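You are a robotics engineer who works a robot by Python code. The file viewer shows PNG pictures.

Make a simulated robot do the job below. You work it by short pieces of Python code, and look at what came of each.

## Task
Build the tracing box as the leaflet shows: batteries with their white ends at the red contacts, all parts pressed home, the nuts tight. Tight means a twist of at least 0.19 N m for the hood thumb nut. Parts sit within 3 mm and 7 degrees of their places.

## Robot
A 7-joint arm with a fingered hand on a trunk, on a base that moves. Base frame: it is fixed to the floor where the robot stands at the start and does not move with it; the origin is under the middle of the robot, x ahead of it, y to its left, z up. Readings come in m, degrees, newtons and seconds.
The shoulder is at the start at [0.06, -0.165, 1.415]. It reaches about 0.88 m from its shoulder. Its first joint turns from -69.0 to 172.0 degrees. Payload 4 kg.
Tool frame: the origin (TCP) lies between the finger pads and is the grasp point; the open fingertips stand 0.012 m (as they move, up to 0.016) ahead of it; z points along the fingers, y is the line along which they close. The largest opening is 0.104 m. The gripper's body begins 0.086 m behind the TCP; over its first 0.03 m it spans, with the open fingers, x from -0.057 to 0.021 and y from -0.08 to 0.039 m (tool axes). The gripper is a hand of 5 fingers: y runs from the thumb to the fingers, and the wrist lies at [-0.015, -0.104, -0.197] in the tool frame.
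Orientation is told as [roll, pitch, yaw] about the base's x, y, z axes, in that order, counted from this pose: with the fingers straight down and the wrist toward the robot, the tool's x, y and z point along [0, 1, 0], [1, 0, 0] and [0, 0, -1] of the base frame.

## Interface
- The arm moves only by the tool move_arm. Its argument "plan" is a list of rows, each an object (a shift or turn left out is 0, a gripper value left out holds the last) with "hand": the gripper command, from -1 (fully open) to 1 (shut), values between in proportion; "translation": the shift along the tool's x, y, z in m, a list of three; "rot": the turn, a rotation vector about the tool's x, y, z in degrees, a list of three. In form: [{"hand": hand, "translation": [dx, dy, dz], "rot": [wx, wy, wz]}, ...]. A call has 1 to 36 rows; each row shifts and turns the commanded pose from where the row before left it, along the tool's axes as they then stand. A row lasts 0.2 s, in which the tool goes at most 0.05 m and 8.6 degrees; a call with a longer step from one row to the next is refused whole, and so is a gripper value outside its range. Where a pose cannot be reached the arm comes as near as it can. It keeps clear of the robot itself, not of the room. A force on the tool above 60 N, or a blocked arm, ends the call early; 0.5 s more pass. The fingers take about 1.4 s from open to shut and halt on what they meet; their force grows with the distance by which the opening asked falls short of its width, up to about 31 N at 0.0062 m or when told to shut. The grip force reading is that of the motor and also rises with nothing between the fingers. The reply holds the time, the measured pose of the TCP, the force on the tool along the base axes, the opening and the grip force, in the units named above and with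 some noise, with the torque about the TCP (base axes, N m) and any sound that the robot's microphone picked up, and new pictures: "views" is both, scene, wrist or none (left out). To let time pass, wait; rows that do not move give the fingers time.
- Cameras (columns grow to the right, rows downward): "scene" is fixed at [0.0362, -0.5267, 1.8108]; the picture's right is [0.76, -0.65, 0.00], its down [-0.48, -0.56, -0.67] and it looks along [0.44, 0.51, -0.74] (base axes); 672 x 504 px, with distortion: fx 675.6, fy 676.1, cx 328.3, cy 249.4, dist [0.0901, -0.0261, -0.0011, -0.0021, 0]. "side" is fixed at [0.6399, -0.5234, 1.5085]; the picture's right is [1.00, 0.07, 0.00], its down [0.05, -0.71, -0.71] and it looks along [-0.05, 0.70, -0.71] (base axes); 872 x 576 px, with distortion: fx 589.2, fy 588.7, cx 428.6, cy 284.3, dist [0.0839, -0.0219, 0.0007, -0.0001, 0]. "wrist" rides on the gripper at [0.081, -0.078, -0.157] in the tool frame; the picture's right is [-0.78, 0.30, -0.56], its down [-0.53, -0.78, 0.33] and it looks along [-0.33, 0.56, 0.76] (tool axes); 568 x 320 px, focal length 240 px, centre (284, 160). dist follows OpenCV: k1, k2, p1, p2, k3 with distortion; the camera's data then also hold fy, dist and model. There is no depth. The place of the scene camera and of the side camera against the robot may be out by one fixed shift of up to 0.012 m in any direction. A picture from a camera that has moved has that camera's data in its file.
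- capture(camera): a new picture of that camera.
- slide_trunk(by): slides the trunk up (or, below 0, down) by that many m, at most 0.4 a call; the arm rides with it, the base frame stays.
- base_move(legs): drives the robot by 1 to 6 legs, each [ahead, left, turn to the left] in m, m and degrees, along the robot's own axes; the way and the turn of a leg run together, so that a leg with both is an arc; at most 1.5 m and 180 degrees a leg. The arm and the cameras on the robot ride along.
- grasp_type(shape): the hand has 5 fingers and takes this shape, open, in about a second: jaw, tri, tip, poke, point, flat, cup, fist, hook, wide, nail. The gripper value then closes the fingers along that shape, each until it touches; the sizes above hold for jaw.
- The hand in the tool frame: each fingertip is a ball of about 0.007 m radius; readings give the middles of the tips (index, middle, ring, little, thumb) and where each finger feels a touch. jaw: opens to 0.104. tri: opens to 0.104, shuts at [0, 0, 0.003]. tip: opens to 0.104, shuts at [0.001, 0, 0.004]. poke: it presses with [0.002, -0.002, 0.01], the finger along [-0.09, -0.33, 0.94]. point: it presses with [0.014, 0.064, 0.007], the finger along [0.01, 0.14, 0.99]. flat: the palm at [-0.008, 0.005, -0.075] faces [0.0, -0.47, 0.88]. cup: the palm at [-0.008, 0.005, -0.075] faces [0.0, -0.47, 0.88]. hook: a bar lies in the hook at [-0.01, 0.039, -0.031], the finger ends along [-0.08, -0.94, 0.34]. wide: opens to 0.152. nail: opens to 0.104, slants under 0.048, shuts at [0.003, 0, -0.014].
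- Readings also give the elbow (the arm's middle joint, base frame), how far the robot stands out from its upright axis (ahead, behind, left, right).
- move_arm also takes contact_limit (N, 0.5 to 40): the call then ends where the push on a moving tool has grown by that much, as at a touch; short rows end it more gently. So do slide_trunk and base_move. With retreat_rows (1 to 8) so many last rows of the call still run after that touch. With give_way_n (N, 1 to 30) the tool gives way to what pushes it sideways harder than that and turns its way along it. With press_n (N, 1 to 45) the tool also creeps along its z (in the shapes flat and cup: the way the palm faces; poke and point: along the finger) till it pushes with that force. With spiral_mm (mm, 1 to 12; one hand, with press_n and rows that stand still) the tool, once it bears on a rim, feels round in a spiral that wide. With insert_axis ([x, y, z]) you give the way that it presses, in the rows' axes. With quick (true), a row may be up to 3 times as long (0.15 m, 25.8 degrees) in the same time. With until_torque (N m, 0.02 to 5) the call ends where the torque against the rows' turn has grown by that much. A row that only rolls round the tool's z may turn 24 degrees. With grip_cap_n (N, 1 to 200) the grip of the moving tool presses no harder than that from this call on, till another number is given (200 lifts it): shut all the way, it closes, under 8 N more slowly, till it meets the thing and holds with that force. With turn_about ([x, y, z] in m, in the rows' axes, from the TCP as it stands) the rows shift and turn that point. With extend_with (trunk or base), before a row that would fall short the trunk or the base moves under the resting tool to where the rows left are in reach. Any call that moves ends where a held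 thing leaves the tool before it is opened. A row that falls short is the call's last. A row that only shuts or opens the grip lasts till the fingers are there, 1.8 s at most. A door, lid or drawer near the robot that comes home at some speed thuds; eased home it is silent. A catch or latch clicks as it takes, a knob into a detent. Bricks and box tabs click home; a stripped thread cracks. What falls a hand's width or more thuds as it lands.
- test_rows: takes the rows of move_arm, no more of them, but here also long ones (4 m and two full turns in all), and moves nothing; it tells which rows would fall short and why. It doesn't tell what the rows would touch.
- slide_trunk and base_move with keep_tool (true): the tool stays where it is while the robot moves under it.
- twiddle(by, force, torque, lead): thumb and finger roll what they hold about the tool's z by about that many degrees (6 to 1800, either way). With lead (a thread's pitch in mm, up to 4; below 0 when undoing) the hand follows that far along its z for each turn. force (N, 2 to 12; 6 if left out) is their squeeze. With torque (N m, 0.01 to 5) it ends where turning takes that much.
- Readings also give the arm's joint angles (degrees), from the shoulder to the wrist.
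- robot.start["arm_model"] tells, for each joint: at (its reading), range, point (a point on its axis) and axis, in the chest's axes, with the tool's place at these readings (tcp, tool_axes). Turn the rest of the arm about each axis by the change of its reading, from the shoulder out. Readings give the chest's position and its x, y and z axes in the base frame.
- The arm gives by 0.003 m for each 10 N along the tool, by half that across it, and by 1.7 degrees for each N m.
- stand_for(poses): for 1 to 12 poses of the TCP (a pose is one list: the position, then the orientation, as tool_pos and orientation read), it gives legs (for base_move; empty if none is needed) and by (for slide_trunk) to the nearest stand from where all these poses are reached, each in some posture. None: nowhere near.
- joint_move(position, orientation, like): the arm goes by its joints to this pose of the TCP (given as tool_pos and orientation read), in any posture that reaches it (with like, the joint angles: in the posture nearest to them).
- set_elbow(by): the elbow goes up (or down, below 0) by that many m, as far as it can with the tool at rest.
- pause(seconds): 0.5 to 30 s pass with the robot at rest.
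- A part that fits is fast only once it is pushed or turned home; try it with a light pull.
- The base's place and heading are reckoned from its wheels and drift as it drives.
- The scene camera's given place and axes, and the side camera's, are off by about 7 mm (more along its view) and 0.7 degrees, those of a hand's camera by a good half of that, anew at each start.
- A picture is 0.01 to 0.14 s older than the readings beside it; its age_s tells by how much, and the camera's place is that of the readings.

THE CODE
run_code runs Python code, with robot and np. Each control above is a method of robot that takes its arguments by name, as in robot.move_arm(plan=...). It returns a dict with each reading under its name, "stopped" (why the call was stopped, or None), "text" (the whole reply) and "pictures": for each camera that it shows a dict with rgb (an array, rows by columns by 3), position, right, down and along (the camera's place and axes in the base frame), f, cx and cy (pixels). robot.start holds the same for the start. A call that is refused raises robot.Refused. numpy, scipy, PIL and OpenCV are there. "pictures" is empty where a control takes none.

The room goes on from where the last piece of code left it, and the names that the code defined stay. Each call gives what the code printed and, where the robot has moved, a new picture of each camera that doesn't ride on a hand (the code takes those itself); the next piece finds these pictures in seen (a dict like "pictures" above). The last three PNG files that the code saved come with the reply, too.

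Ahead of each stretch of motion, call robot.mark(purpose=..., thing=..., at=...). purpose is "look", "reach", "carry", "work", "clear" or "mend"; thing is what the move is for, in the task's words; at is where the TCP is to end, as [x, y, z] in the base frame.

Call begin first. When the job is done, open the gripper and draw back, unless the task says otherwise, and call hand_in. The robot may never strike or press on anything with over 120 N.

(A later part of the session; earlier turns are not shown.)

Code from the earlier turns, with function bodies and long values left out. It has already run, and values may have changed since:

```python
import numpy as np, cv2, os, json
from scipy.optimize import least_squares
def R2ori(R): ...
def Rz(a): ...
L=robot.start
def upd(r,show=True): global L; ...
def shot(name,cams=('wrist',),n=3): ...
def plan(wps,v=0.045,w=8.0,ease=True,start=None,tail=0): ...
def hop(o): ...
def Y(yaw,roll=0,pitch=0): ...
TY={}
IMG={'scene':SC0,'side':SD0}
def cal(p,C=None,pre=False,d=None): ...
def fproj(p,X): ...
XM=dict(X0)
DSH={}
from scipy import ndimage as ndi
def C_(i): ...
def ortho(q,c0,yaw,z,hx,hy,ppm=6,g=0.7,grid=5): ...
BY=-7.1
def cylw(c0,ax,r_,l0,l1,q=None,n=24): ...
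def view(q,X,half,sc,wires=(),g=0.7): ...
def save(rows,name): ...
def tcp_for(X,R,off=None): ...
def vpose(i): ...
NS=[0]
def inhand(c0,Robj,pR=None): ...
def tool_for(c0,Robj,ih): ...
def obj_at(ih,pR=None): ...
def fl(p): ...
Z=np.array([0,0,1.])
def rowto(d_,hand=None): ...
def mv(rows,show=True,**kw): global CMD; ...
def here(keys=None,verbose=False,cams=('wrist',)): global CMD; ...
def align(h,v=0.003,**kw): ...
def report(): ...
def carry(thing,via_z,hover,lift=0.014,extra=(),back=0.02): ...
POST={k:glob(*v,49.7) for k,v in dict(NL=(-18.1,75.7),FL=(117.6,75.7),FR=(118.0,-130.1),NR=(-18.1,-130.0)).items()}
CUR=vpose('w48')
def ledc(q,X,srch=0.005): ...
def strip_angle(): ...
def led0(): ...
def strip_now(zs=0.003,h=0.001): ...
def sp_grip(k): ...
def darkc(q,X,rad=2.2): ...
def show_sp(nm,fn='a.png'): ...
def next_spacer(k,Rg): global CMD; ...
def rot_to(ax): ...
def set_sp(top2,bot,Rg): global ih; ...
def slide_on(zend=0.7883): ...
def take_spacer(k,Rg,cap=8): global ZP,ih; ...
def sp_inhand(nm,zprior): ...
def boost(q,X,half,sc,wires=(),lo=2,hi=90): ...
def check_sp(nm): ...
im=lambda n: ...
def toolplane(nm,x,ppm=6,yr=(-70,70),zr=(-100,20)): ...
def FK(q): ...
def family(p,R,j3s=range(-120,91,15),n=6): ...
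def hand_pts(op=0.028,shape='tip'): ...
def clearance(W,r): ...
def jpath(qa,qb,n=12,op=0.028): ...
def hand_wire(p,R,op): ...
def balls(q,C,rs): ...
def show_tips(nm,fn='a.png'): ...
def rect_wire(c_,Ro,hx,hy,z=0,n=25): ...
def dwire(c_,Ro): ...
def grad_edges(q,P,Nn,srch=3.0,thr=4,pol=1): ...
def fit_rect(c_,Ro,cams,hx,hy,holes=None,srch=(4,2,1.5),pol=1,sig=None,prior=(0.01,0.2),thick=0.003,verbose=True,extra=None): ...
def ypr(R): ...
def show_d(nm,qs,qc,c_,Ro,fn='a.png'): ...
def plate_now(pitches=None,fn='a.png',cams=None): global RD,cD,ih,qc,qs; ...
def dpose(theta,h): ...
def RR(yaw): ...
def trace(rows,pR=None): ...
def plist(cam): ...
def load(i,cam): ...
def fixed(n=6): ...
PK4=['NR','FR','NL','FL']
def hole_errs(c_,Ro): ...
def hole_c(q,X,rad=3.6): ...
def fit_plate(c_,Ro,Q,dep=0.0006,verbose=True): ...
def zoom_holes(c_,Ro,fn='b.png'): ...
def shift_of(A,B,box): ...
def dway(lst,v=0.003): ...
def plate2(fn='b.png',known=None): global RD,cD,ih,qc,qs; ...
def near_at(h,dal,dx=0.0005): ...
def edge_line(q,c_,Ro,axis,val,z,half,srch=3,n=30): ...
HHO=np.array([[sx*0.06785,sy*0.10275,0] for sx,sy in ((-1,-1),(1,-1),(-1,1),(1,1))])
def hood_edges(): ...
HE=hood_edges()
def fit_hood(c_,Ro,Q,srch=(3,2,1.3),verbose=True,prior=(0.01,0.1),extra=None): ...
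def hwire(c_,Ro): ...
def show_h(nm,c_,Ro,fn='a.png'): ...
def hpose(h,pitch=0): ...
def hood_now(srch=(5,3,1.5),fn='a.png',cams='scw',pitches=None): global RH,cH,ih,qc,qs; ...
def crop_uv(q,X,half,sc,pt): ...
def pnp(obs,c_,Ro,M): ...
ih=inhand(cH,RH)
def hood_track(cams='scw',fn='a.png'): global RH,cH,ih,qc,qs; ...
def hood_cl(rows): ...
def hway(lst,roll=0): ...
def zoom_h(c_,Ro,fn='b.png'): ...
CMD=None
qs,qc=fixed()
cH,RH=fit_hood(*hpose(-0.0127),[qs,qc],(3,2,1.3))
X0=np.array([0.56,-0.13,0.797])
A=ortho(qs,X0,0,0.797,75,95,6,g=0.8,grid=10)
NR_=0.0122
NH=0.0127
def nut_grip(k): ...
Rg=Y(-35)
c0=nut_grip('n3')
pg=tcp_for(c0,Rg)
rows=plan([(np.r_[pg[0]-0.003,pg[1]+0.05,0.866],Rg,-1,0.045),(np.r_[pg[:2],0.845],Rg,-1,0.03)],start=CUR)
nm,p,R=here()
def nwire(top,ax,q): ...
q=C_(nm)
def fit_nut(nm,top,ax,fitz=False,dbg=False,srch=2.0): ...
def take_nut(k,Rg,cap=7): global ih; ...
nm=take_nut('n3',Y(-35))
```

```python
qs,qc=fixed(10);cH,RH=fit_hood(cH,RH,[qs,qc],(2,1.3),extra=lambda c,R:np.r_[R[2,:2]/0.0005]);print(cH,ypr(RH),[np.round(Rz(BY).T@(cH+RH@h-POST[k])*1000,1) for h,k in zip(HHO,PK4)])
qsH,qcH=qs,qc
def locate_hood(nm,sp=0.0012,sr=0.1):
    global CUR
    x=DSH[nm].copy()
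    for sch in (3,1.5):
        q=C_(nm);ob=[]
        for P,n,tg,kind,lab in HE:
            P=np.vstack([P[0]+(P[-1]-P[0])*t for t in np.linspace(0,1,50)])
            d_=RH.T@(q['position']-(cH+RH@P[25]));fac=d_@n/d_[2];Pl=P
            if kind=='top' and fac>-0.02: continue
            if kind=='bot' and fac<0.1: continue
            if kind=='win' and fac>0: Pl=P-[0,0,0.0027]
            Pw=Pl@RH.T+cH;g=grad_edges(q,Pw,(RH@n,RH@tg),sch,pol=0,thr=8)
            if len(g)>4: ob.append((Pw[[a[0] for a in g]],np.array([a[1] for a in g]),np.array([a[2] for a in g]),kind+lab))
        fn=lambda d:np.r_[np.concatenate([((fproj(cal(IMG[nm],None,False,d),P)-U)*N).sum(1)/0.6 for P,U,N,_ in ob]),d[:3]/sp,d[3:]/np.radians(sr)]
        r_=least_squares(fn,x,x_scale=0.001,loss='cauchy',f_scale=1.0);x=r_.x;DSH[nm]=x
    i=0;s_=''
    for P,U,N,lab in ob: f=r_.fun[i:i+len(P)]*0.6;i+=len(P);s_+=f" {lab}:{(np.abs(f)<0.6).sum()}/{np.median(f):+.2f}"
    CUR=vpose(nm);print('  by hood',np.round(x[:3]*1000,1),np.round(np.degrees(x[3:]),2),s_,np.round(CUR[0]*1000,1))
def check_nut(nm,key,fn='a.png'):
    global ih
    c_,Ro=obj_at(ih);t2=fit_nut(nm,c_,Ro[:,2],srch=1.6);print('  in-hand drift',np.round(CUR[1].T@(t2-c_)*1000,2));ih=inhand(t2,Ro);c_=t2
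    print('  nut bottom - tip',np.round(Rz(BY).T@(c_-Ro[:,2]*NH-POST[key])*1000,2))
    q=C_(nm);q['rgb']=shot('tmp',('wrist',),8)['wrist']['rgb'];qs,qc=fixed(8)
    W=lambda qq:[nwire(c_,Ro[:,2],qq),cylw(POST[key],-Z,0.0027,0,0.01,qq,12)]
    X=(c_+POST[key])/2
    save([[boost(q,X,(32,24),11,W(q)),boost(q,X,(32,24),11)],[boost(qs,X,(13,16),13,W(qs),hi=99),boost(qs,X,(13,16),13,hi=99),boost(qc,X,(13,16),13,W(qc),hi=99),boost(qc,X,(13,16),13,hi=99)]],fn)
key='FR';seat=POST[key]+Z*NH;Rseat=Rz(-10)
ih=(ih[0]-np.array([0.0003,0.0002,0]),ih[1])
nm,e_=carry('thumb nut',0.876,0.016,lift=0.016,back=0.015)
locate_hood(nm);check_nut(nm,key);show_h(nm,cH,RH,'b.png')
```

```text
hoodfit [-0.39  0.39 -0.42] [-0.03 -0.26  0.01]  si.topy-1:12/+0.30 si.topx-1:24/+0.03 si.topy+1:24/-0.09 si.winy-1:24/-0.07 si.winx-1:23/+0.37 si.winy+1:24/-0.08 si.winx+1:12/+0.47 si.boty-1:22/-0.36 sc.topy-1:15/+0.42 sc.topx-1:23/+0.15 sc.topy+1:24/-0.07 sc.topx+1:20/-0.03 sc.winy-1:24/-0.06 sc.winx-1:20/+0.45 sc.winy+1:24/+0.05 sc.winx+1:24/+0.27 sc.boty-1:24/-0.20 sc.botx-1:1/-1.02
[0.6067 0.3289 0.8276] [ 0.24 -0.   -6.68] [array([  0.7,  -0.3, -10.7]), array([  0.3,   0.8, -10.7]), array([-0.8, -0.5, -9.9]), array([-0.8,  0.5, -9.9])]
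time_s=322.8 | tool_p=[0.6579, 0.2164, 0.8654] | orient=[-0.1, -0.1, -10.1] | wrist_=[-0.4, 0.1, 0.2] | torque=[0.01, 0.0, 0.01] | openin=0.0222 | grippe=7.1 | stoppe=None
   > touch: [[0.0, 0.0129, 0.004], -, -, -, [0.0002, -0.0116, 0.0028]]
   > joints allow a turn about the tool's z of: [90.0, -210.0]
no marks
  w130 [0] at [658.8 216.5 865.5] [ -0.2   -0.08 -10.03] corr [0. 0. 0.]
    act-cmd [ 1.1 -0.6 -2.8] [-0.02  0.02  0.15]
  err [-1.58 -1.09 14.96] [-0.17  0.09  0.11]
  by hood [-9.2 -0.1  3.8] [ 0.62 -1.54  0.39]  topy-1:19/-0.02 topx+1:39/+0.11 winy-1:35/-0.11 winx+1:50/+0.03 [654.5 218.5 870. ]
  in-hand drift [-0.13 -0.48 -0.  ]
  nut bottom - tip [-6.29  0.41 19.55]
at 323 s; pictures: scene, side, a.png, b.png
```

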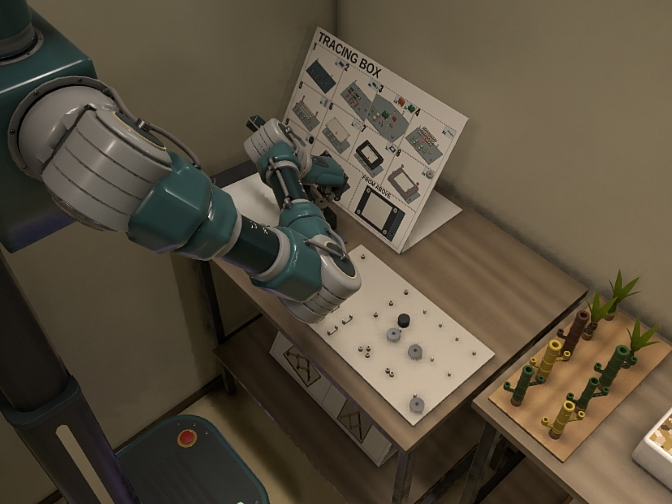

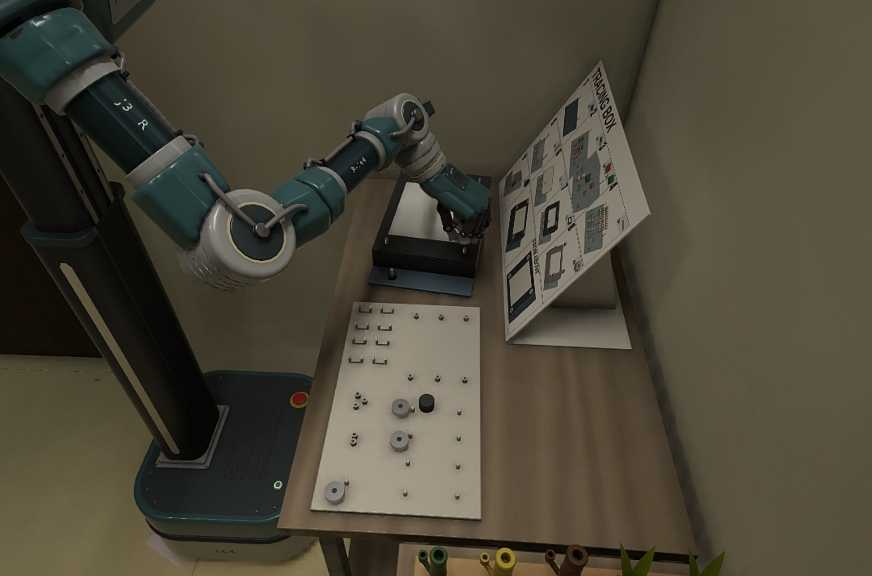

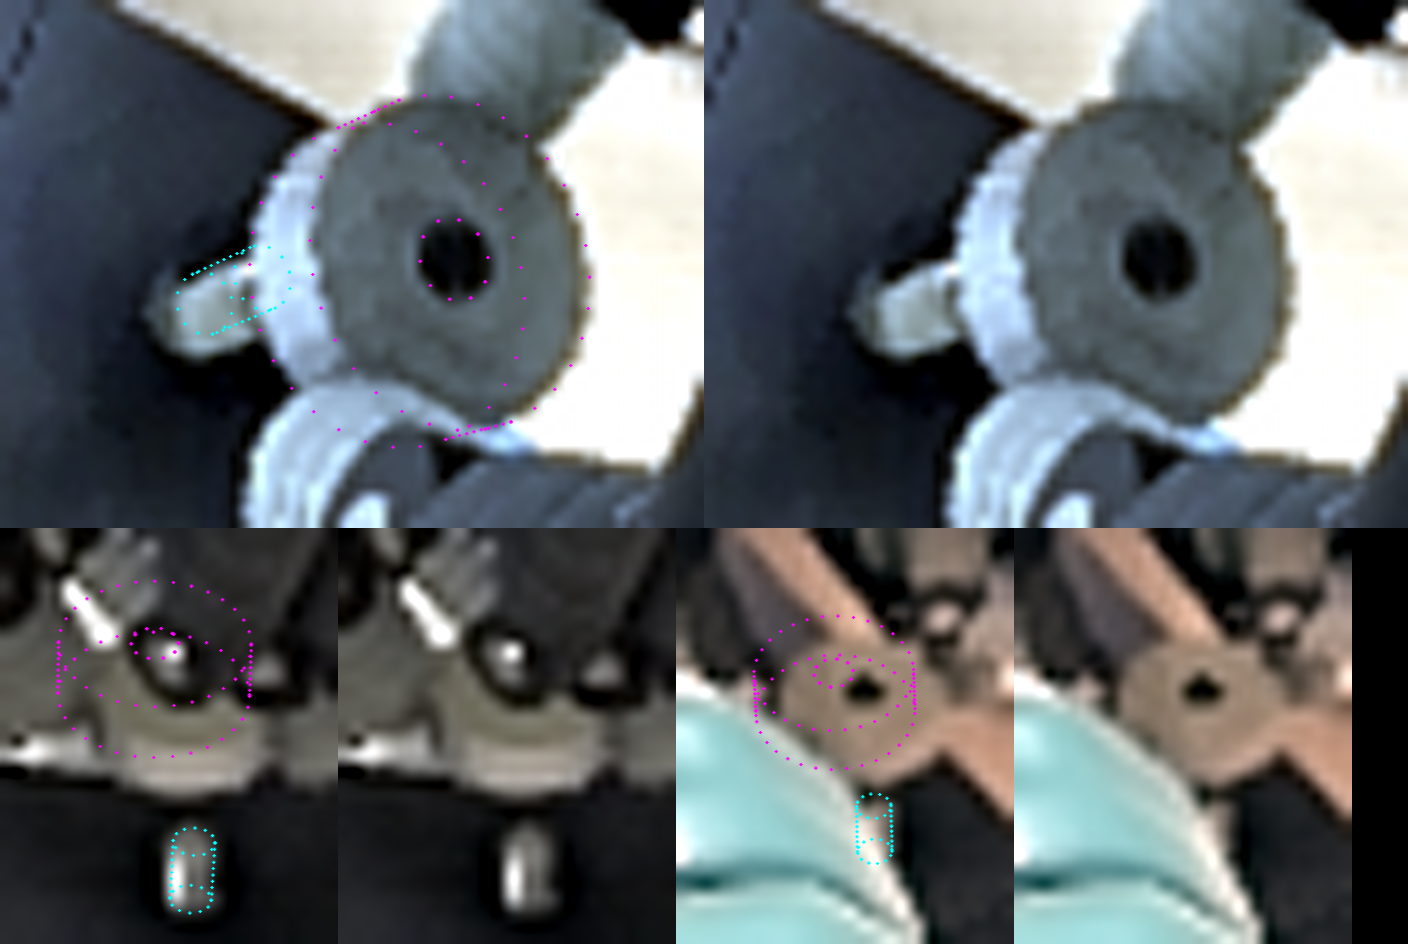

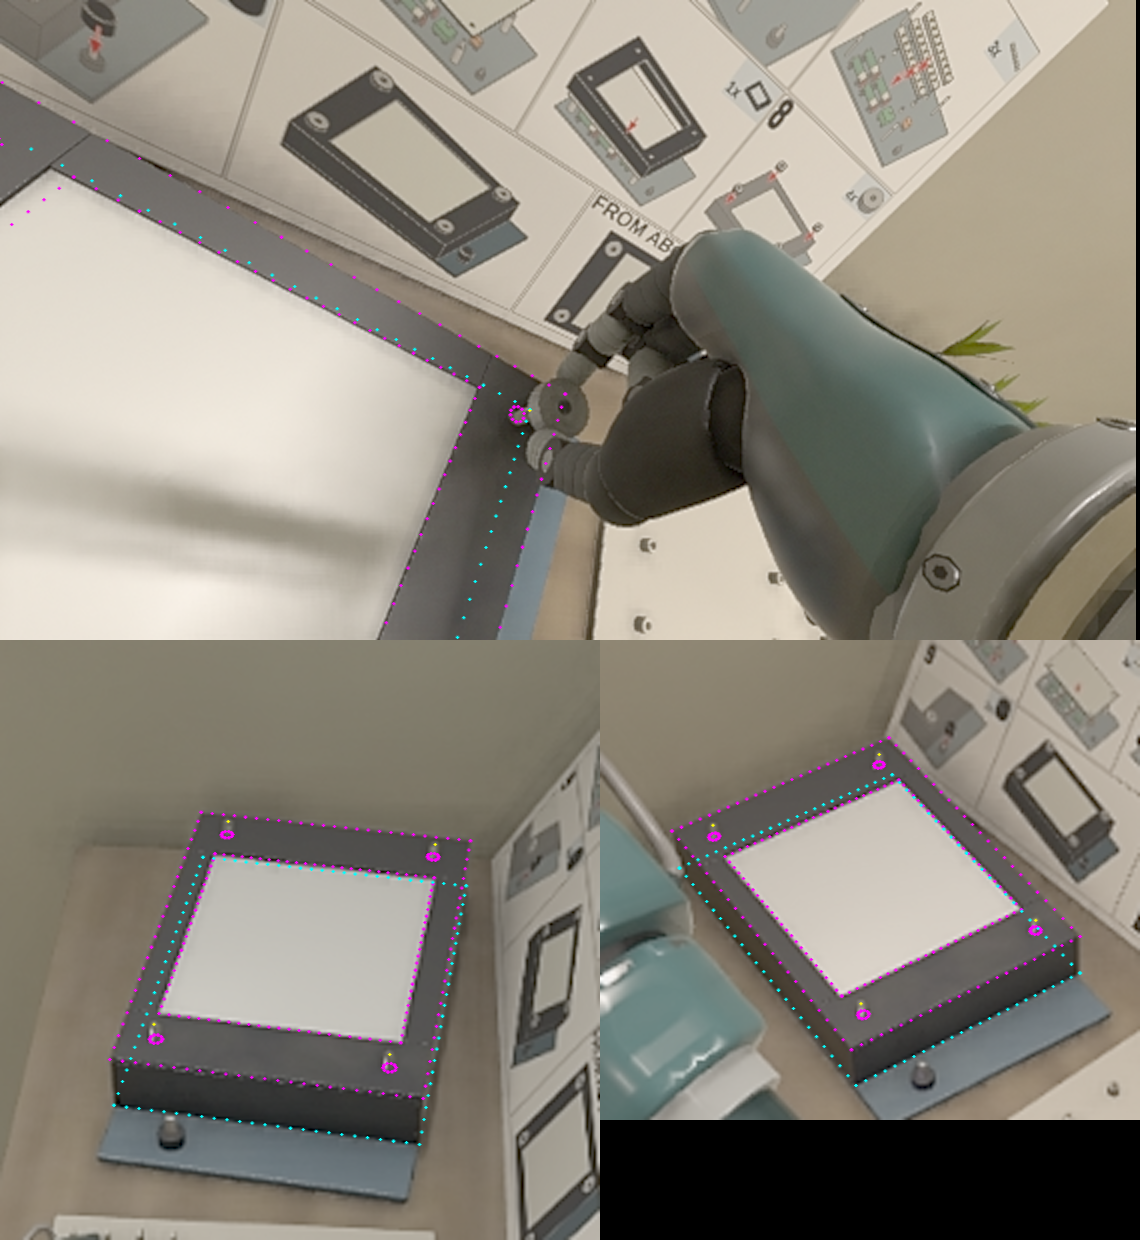

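```python
import inspect
DSH['w130']=np.zeros(6); CUR=vpose('w130'); print(CUR[0]*1000,R2ori(CUR[1]))
print(CMD)
nm,e_=report()
check_nut(nm,key)
print(L['text'])
```

```text
[658.785  216.4837 865.5005] [ -0.1958  -0.0822 -10.0334]
(array([0.6577, 0.2171, 0.8683]), array([[ 0.1768,  0.9842,  0.0011],
       [ 0.9842, -0.1768, -0.0033],
       [-0.003 ,  0.0016, -1.    ]]))
no marks
  w131 [0] at [658.8 216.5 865.5] [ -0.2   -0.08 -10.03] corr [0. 0. 0.]
    act-cmd [ 1.1 -0.6 -2.8] [-0.02  0.02  0.15]
  err [-2.06 -1.2  14.97] [-0.17  0.09  0.11]
  in-hand drift [0. 0. 0.]
  nut bottom - tip [-2.08 -1.24 14.97]
time_s: 322.8
tool_pos: [0.6579, 0.2164, 0.8654]
orientation: [-0.1, -0.1, -10.1]
wrist_force: [-0.4, 0.1, 0.2]
torque: [0.01, 0.0, 0.01]
opening: 0.0222
gripper_force: 7.1
shape: tip
fingertips: [[0.0, 0.0181, 0.0036], [-0.0079, -0.0025, -0.0593], [-0.0246, -0.0046, -0.0664], [-0.0373, -0.0052, -0.0713], [0.0001, -0.0176, 0.0036]]
touch: [[0.0, 0.0129, 0.004], -, -, -, [0.0002, -0.0116, 0.0028]]
joint angles: [36.3, 16.8, -71.3, 91.3, 3.0, -81.3, 79.2]
elbow: [0.4111, -0.0676, 1.0826]
joints allow a turn about the tool's z of: [90.0, -210.0]
trunk travel left (down, up): [-0.841, 0.069]
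robot x, y, heading: [0.1471, 0.1738, 0.4]
stands out: [0.556, 0.24, 0.24, 0.317]
chest position: [0.1512, 0.1765, 1.3474]
chest axes: [[1.0, 0.0039, -0.0023], [-0.0039, 1.0, 0.0013], [0.0023, -0.0013, 1.0]]
at 323 s; pictures: a.png
```

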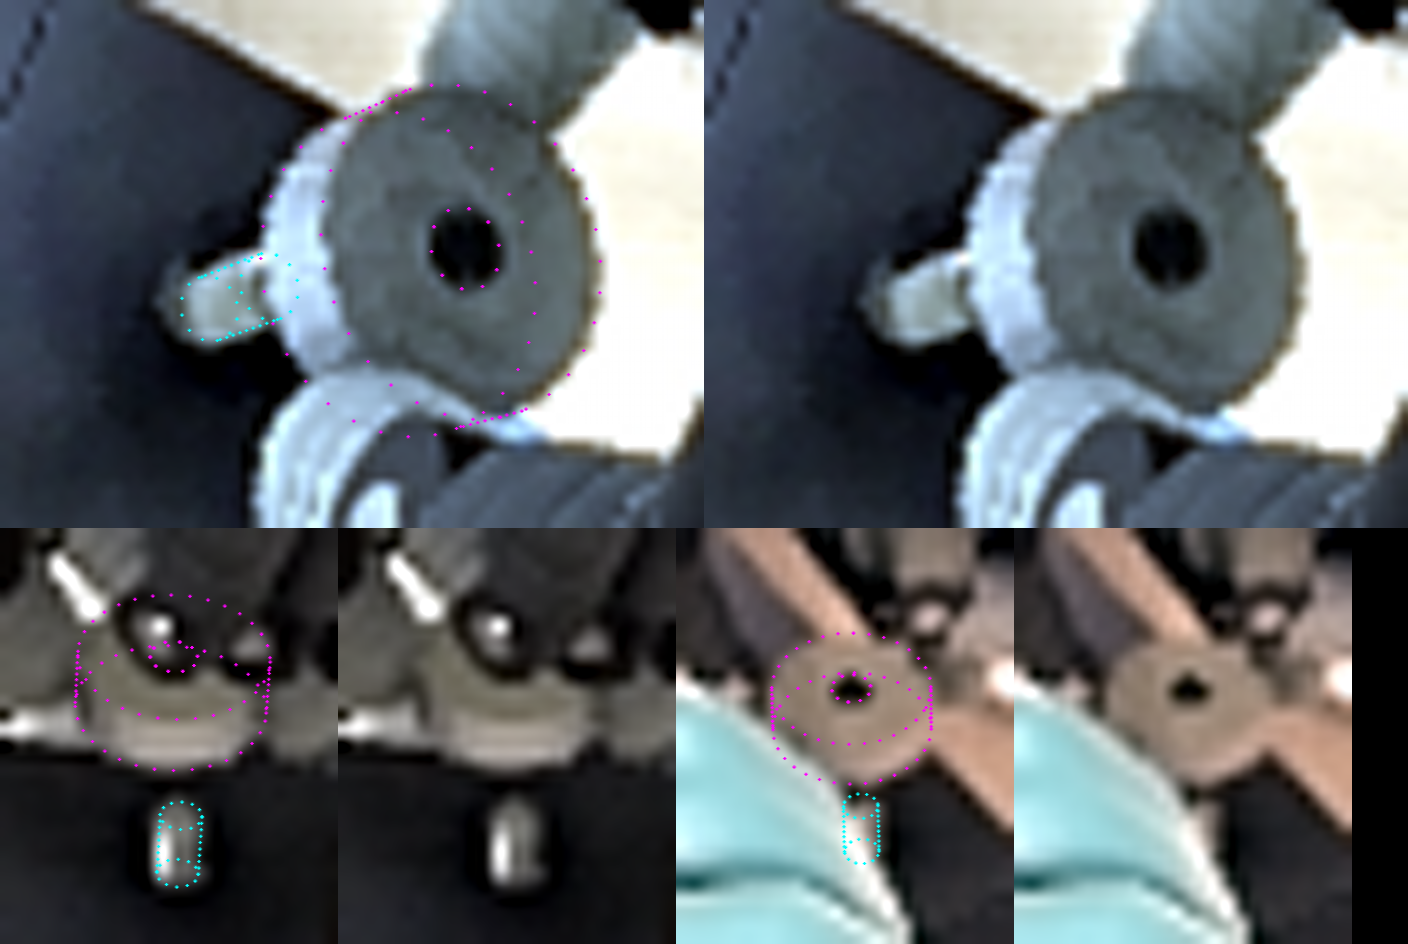

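```python
robot.mark(purpose='carry',thing='hood thumb nut',at=fl(tool_for(seat,Rseat,ih)[0]))
nm,e_=align(0.003,v=0.005)
check_nut(nm,key)
```

```text
time_s=323.8 | tool_p=[0.6615, 0.217, 0.8552] | orient=[-0.1, -0.1, -10.1] | wrist_=[0.4, -0.1, 0.0] | torque=[0.0, 0.01, 0.01] | openin=0.0222 | grippe=6.7 | stoppe=None
   > touch: [[-0.0011, 0.0129, 0.0037], -, -, -, [-0.0004, -0.0117, 0.0026]]
   > joints allow a turn about the tool's z of: [130.0, -80.0]
no marks
  w132 [0] at [661.5 216.8 855.1] [ -0.16  -0.07 -10.11] corr [0. 0. 0.]
    act-cmd [ 1.6 -1.2 -1.2] [-0.16  0.11  0.19]
  err [ 0.58 -0.55  4.6 ] [-0.14  0.1   0.03]
  in-hand drift [0.09 0.04 0.  ]
  nut bottom - tip [ 0.6  -0.49  4.6 ]
at 324 s; pictures: scene, side, a.png
```

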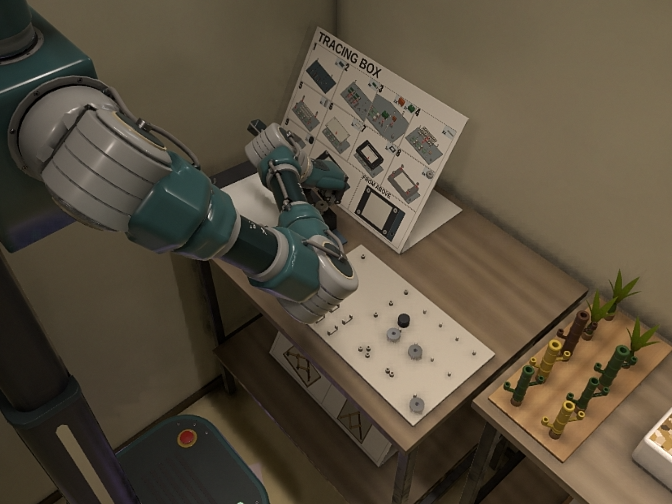

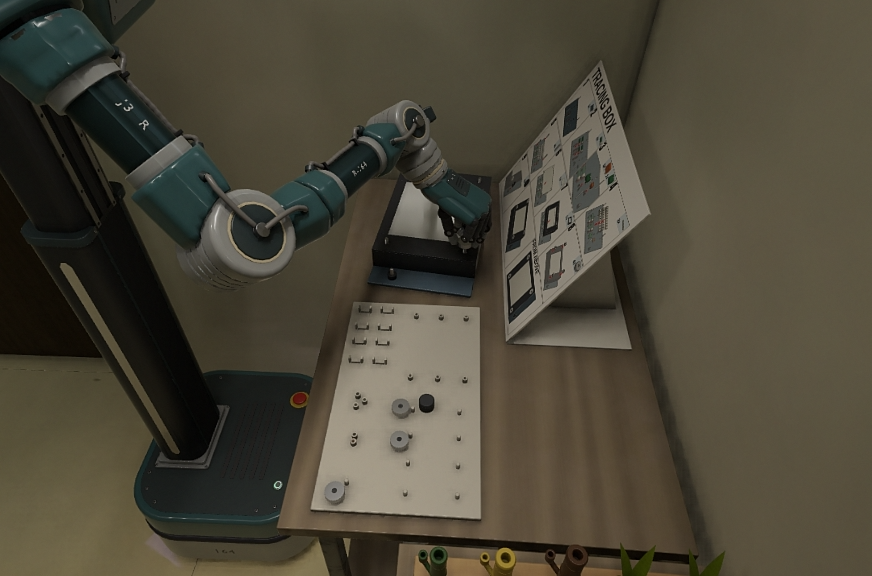

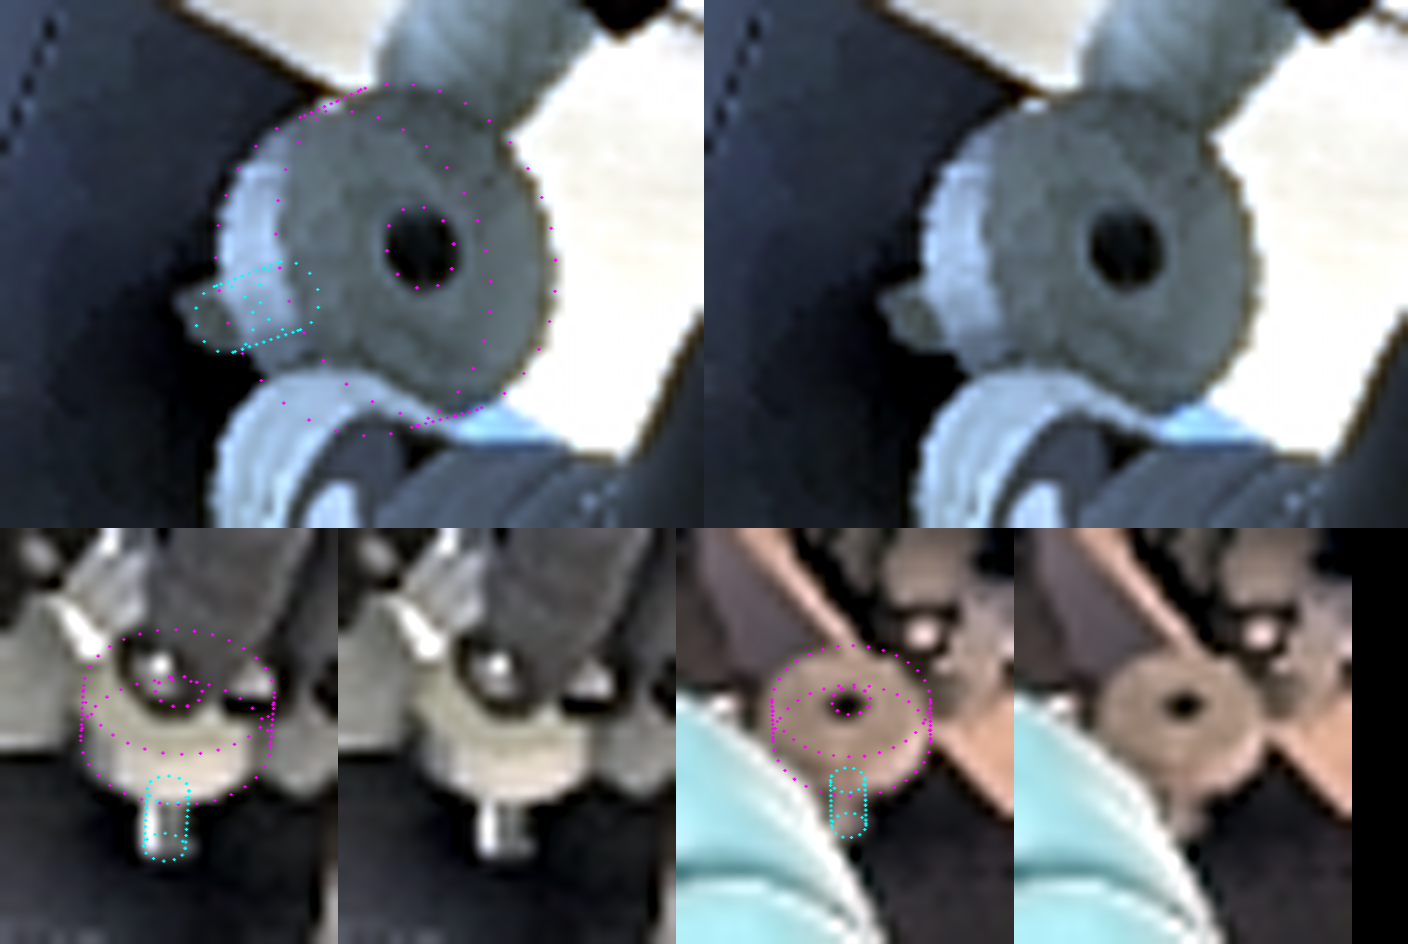

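```python
p,R=CUR
r=mv([rowto([0,0.0002,-0.003]),rowto([0,0,-0.002]),rowto([0,0,-0.0015]),rowto([0,0,-0.0015]),rowto([0,0,-0.0015])],contact_limit=2.5)
nm,e_=report()
check_nut(nm,key)
print(L['text'])
```

```text
time_s=325.1 | tool_p=[0.6602, 0.2174, 0.8466] | orient=[-0.1, -0.1, -10.1] | wrist_=[0.3, 0.2, 0.0] | torque=[0.0, 0.02, -0.04] | openin=0.0222 | grippe=7.1 | stoppe=None
   > touch: [[-0.0007, 0.0129, 0.0046], -, -, -, [-0.0002, -0.0112, 0.0031]]
   > joints allow a turn about the tool's z of: [120.0, -70.0]
no marks
  w133 [0] at [660.7 217.4 845.9] [ -0.15  -0.14 -10.08] corr [0. 0. 0.]
    act-cmd [ 0.7 -0.8 -0.9] [-0.16  0.04  0.22]
  err [-0.25  0.07 -4.62] [-0.14  0.02  0.07]
  in-hand drift [0. 0. 0.]
  nut bottom - tip [-0.25  0.04 -4.62]
time_s: 325.1
tool_pos: [0.6602, 0.2174, 0.8466]
orientation: [-0.1, -0.1, -10.1]
wrist_force: [0.3, 0.2, 0.0]
torque: [0.0, 0.02, -0.04]
opening: 0.0222
gripper_force: 7.1
shape: tip
fingertips: [[0.0, 0.0181, 0.0036], [-0.0079, -0.0025, -0.0593], [-0.0246, -0.0046, -0.0664], [-0.0373, -0.0052, -0.0713], [0.0001, -0.0176, 0.0036]]
touch: [[-0.0007, 0.0129, 0.0046], -, -, -, [-0.0002, -0.0112, 0.0031]]
joint angles: [35.3, 15.9, -71.7, 87.8, 1.7, -78.3, 79.8]
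elbow: [0.4041, -0.0613, 1.0782]
joints allow a turn about the tool's z of: [120.0, -70.0]
trunk travel left (down, up): [-0.841, 0.069]
robot x, y, heading: [0.1471, 0.1738, 0.4]
stands out: [0.558, 0.24, 0.24, 0.313]
chest position: [0.1512, 0.1765, 1.3474]
chest axes: [[1.0, 0.004, -0.0023], [-0.004, 1.0, 0.0013], [0.0023, -0.0013, 1.0]]
at 325 s; pictures: scene, side, a.png
```

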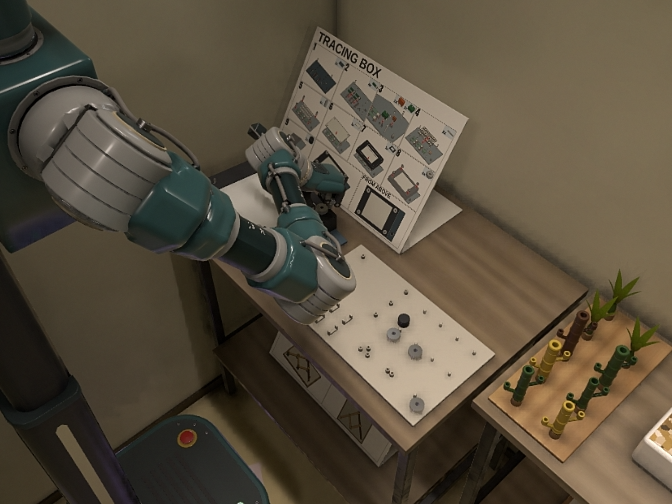

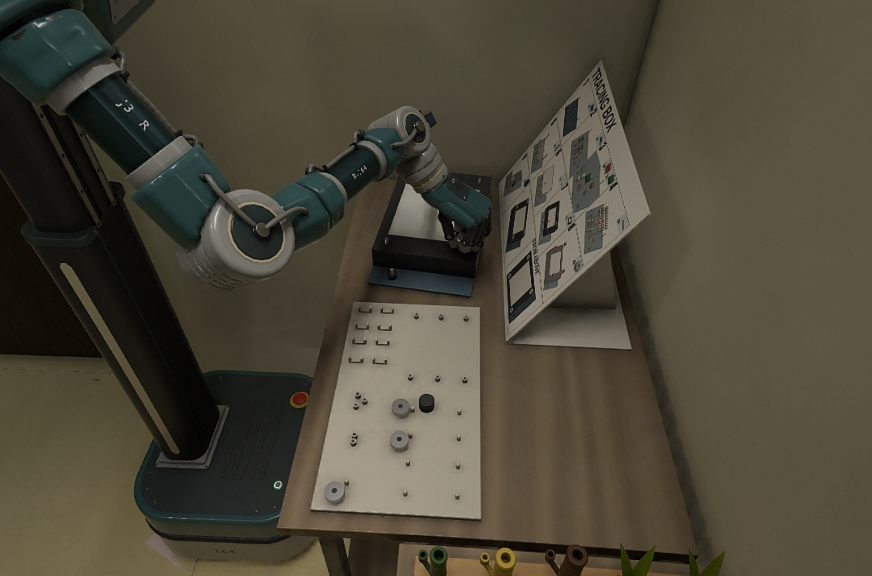

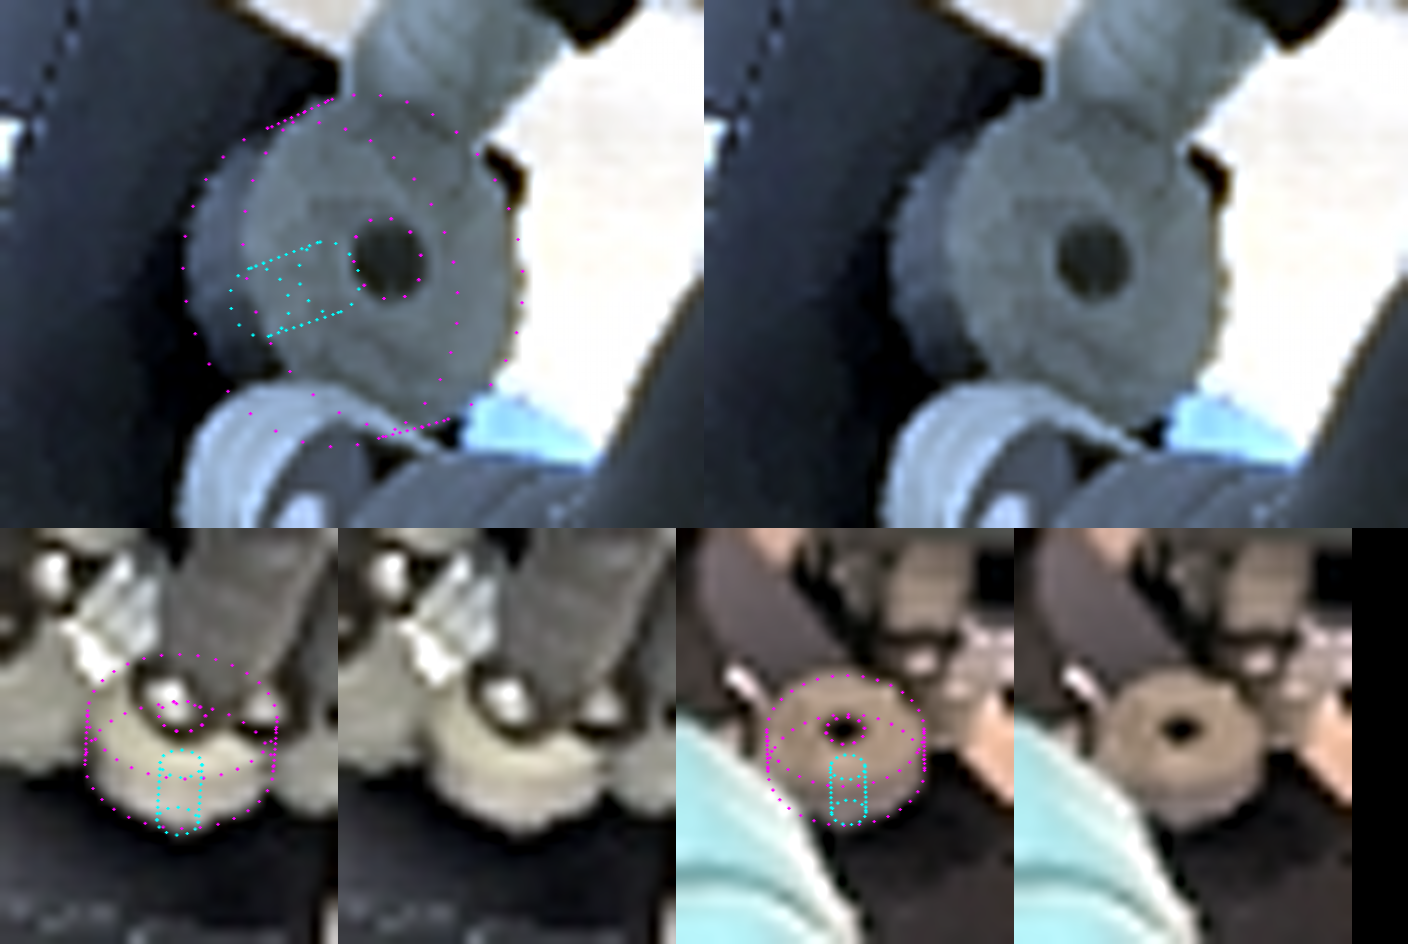

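```python
r=mv([rowto([0,0,-0.0012]) for i in range(6)],contact_limit=2.0)
nm,e_=report()
check_nut(nm,key)
print(L['text'])
```

```text
time_s=326.4 | tool_p=[0.6608, 0.217, 0.843] | orient=[-0.1, -0.2, -10.1] | wrist_=[0.3, -0.1, 0.3] | torque=[0.01, 0.03, -0.02] | openin=0.0219 | grippe=6.7 | stoppe=stopped in row 4: the force on the tool changed by as much as was asked; the commanded pose now lies on the row's line, as far along as the tool got
   > touch: [[-0.0005, 0.0123, 0.0034], -, -, -, [-0.0002, -0.0118, 0.0037]]
   > joints allow a turn about the tool's z of: [120.0, -70.0]
   > stopped in row 4: the force on the tool changed by as much as was asked; the commanded pose now lies on the row's line, as far along as the tool got
no marks
  w134 [0] at [661.4 217.7 844.1] [ -0.11  -0.16 -10.09] corr [0. 0. 0.]
    cmd reset
  err [ 0.47  0.42 -6.43] [-0.1  -0.    0.05]
  in-hand drift [-0.5  -0.08 -0.  ]
  nut bottom - tip [ 0.36 -0.09 -6.42]
time_s: 326.4
tool_pos: [0.6608, 0.217, 0.843]
orientation: [-0.1, -0.2, -10.1]
wrist_force: [0.3, -0.1, 0.3]
torque: [0.01, 0.03, -0.02]
opening: 0.0219
gripper_force: 6.7
shape: tip
fingertips: [[0.0, 0.0181, 0.0036], [-0.0079, -0.0025, -0.0593], [-0.0246, -0.0046, -0.0664], [-0.0373, -0.0052, -0.0713], [0.0001, -0.0176, 0.0036]]
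touch: [[-0.0005, 0.0123, 0.0034], -, -, -, [-0.0002, -0.0118, 0.0037]]
joint angles: [35.2, 15.7, -71.7, 87.4, 1.5, -78.0, 79.8]
elbow: [0.407, -0.0588, 1.0776]
joints allow a turn about the tool's z of: [120.0, -70.0]
trunk travel left (down, up): [-0.841, 0.069]
robot x, y, heading: [0.1471, 0.1737, 0.4]
stands out: [0.558, 0.24, 0.24, 0.312]
chest position: [0.151, 0.1764, 1.3473]
chest axes: [[1.0, 0.004, -0.0021], [-0.004, 1.0, 0.0014], [0.0021, -0.0013, 1.0]]
stopped in row 4: the force on the tool changed by as much as was asked; the commanded pose now lies on the row's line, as far along as the tool got
at 326 s; pictures: scene, side, a.png
```

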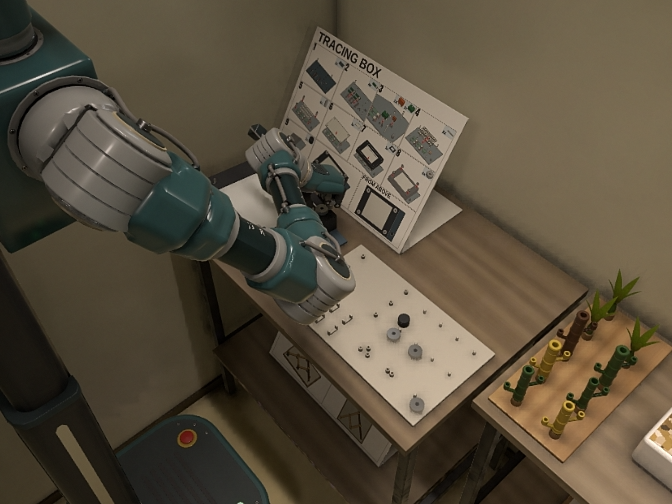

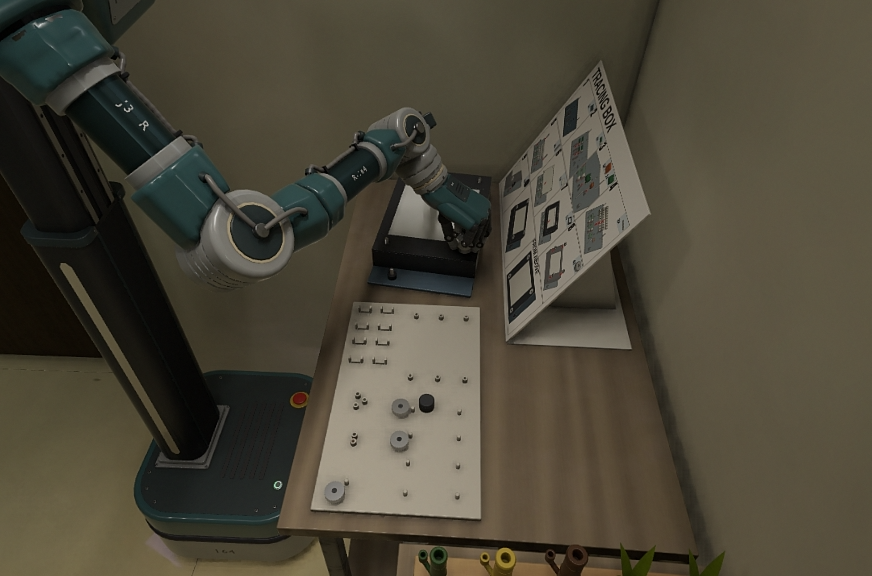

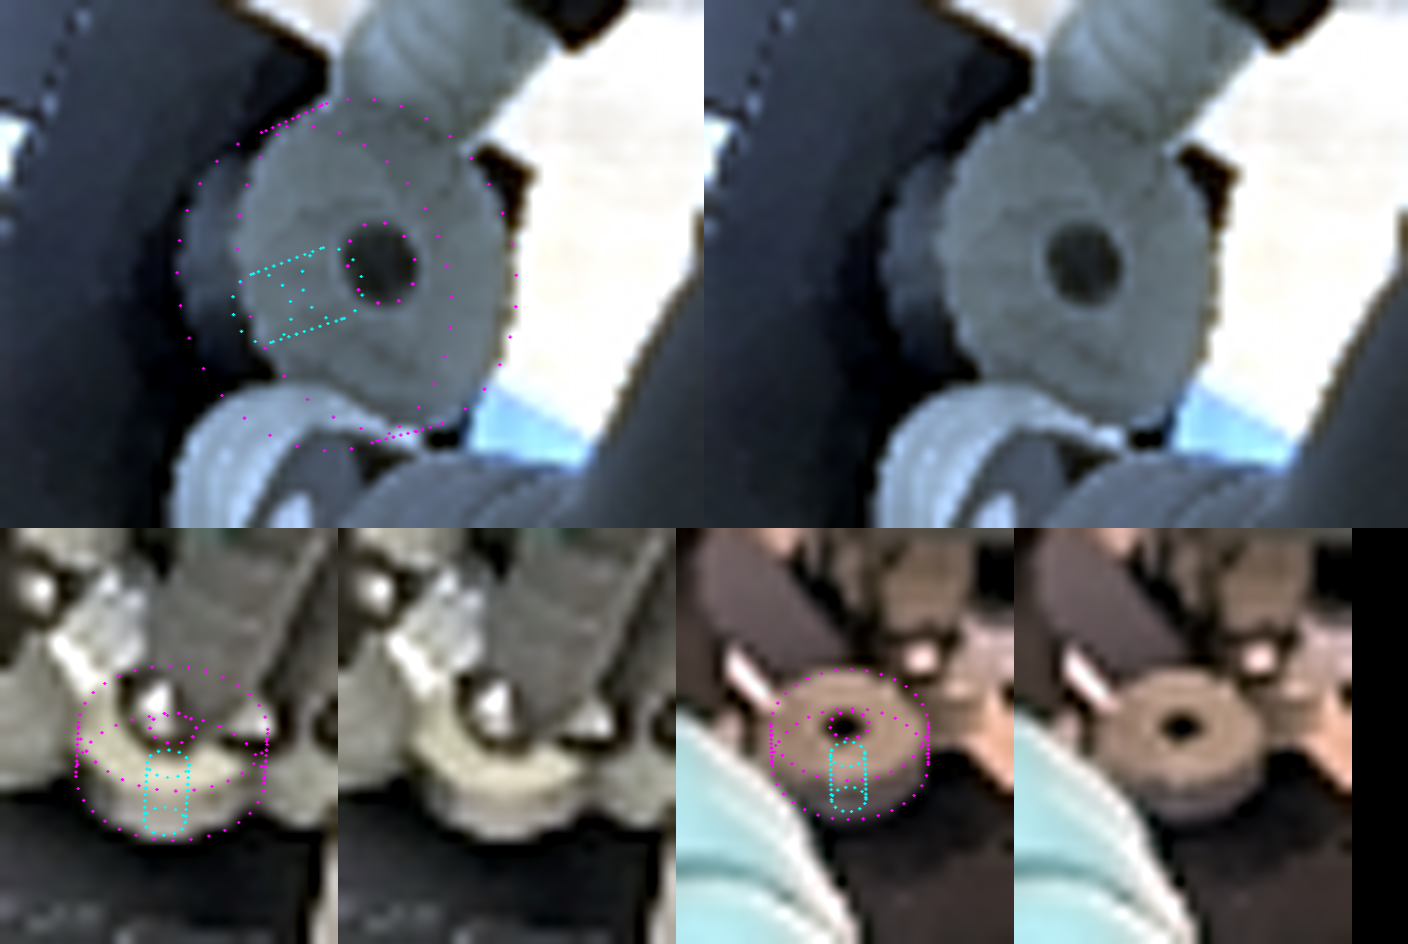

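```python
robot.mark(purpose='work',thing='hood thumb nut',at=fl(CUR[0]-Z*0.0035))
c_before=obj_at(ih)[0].copy()
r=upd(robot.twiddle(by=360,force=6,torque=0.1,lead=1.0)); CMD=None
print(r['text'])
nm,p,R=here()
def nut_height(nm,key,zs=np.arange(0.838,0.848,0.0002)):
    # score of rim+bore on the post's axis for each height
    q=C_(nm);A=np.asarray(q['rgb'],np.float32);Lg=np.log(A+15);p,R=CUR
    th=np.linspace(0,2*np.pi,72,endpoint=False);D=np.c_[np.cos(th),np.sin(th),0*th];vis=((D@R)[:,1]>-0.62)
    def score(c_):
        s=0
        for r_,m,w,dr in ((NR_,vis,1,0.0007),(0.003,np.ones(72,bool),0.7,0.0006)):
            a=fproj(q,c_+D[m]*(r_-dr));b=fproj(q,c_+D[m]*(r_+dr))
            df=np.array([ndi.map_coordinates(Lg[...,k],a[:,::-1].T,order=1)-ndi.map_coordinates(Lg[...,k],b[:,::-1].T,order=1) for k in range(3)])
            s+=w*np.sqrt(np.linalg.norm(df,axis=0)).mean()
        return s
    v=q['position']-POST[key];e=np.array([-v[1],v[0],0]);e/=np.linalg.norm(e)
    b=max((score(np.r_[POST[key][:2],z]+e*s),z,s) for z in zs for s in np.arange(-0.002,0.0021,0.0002))
    return b[1],b[2]
print(nut_height('w134',key),nut_height(nm,key))
def show_nut(nm,key,z,fn='a.png'):
    c_=np.r_[POST[key][:2],z]
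    q=C_(nm);q['rgb']=shot('tmp',('wrist',),8)['wrist']['rgb'];qs,qc=fixed(8)
    W=lambda qq:[nwire(c_,Z,qq)]
    X=c_-Z*0.004
    save([[boost(q,X,(32,24),11,W(q)),boost(q,X,(32,24),11)],[boost(qs,X,(13,16),13,W(qs),hi=99),boost(qs,X,(13,16),13,hi=99),boost(qc,X,(13,16),13,W(qc),hi=99),boost(qc,X,(13,16),13,hi=99)]],fn)
show_nut(nm,key,nut_height(nm,key)[0])
```

```text
time_s=345.0 | tool_p=[0.6601, 0.2182, 0.8431] | orient=[-0.1, -0.1, -10.1] | wrist_=[1.2, 0.6, -0.7] | torque=[-0.03, 0.0, -0.01] | openin=0.0279 | grippe=0.0 | stoppe=None
   > fingers rolled: 361.0
   > strokes: 9
time_s: 345.0
tool_pos: [0.6601, 0.2182, 0.8431]
orientation: [-0.1, -0.1, -10.1]
wrist_force: [1.2, 0.6, -0.7]
torque: [-0.03, 0.0, -0.01]
opening: 0.0279
gripper_force: 0.0
shape: tip
fingertips: [[0.006, 0.0206, 0.0041], [-0.0086, -0.0027, -0.0508], [-0.0249, -0.0046, -0.0591], [-0.0359, -0.007, -0.065], [-0.0066, -0.0201, 0.0033]]
joint angles: [35.1, 15.7, -71.7, 87.2, 1.4, -77.8, 79.9]
elbow: [0.404, -0.0589, 1.0765]
trunk travel left (down, up): [-0.841, 0.069]
robot x, y, heading: [0.1471, 0.1738, 0.4]
stands out: [0.562, 0.24, 0.24, 0.312]
chest position: [0.1512, 0.1765, 1.3474]
chest axes: [[1.0, 0.004, -0.0022], [-0.004, 1.0, 0.0013], [0.0022, -0.0013, 1.0]]
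fingers rolled: 361.0
strokes: 9
no marks
  w135 [0] at [660.5 218.7 842.4] [ -0.12  -0.07 -10.08] corr [0. 0. 0.]
    cmd reset
(np.float64(0.8445999999999992), np.float64(-0.0003999999999999993)) (np.float64(0.8409999999999996), np.float64(8.673617379884035e-19))
at 345 s; pictures: scene, side, a.png
```

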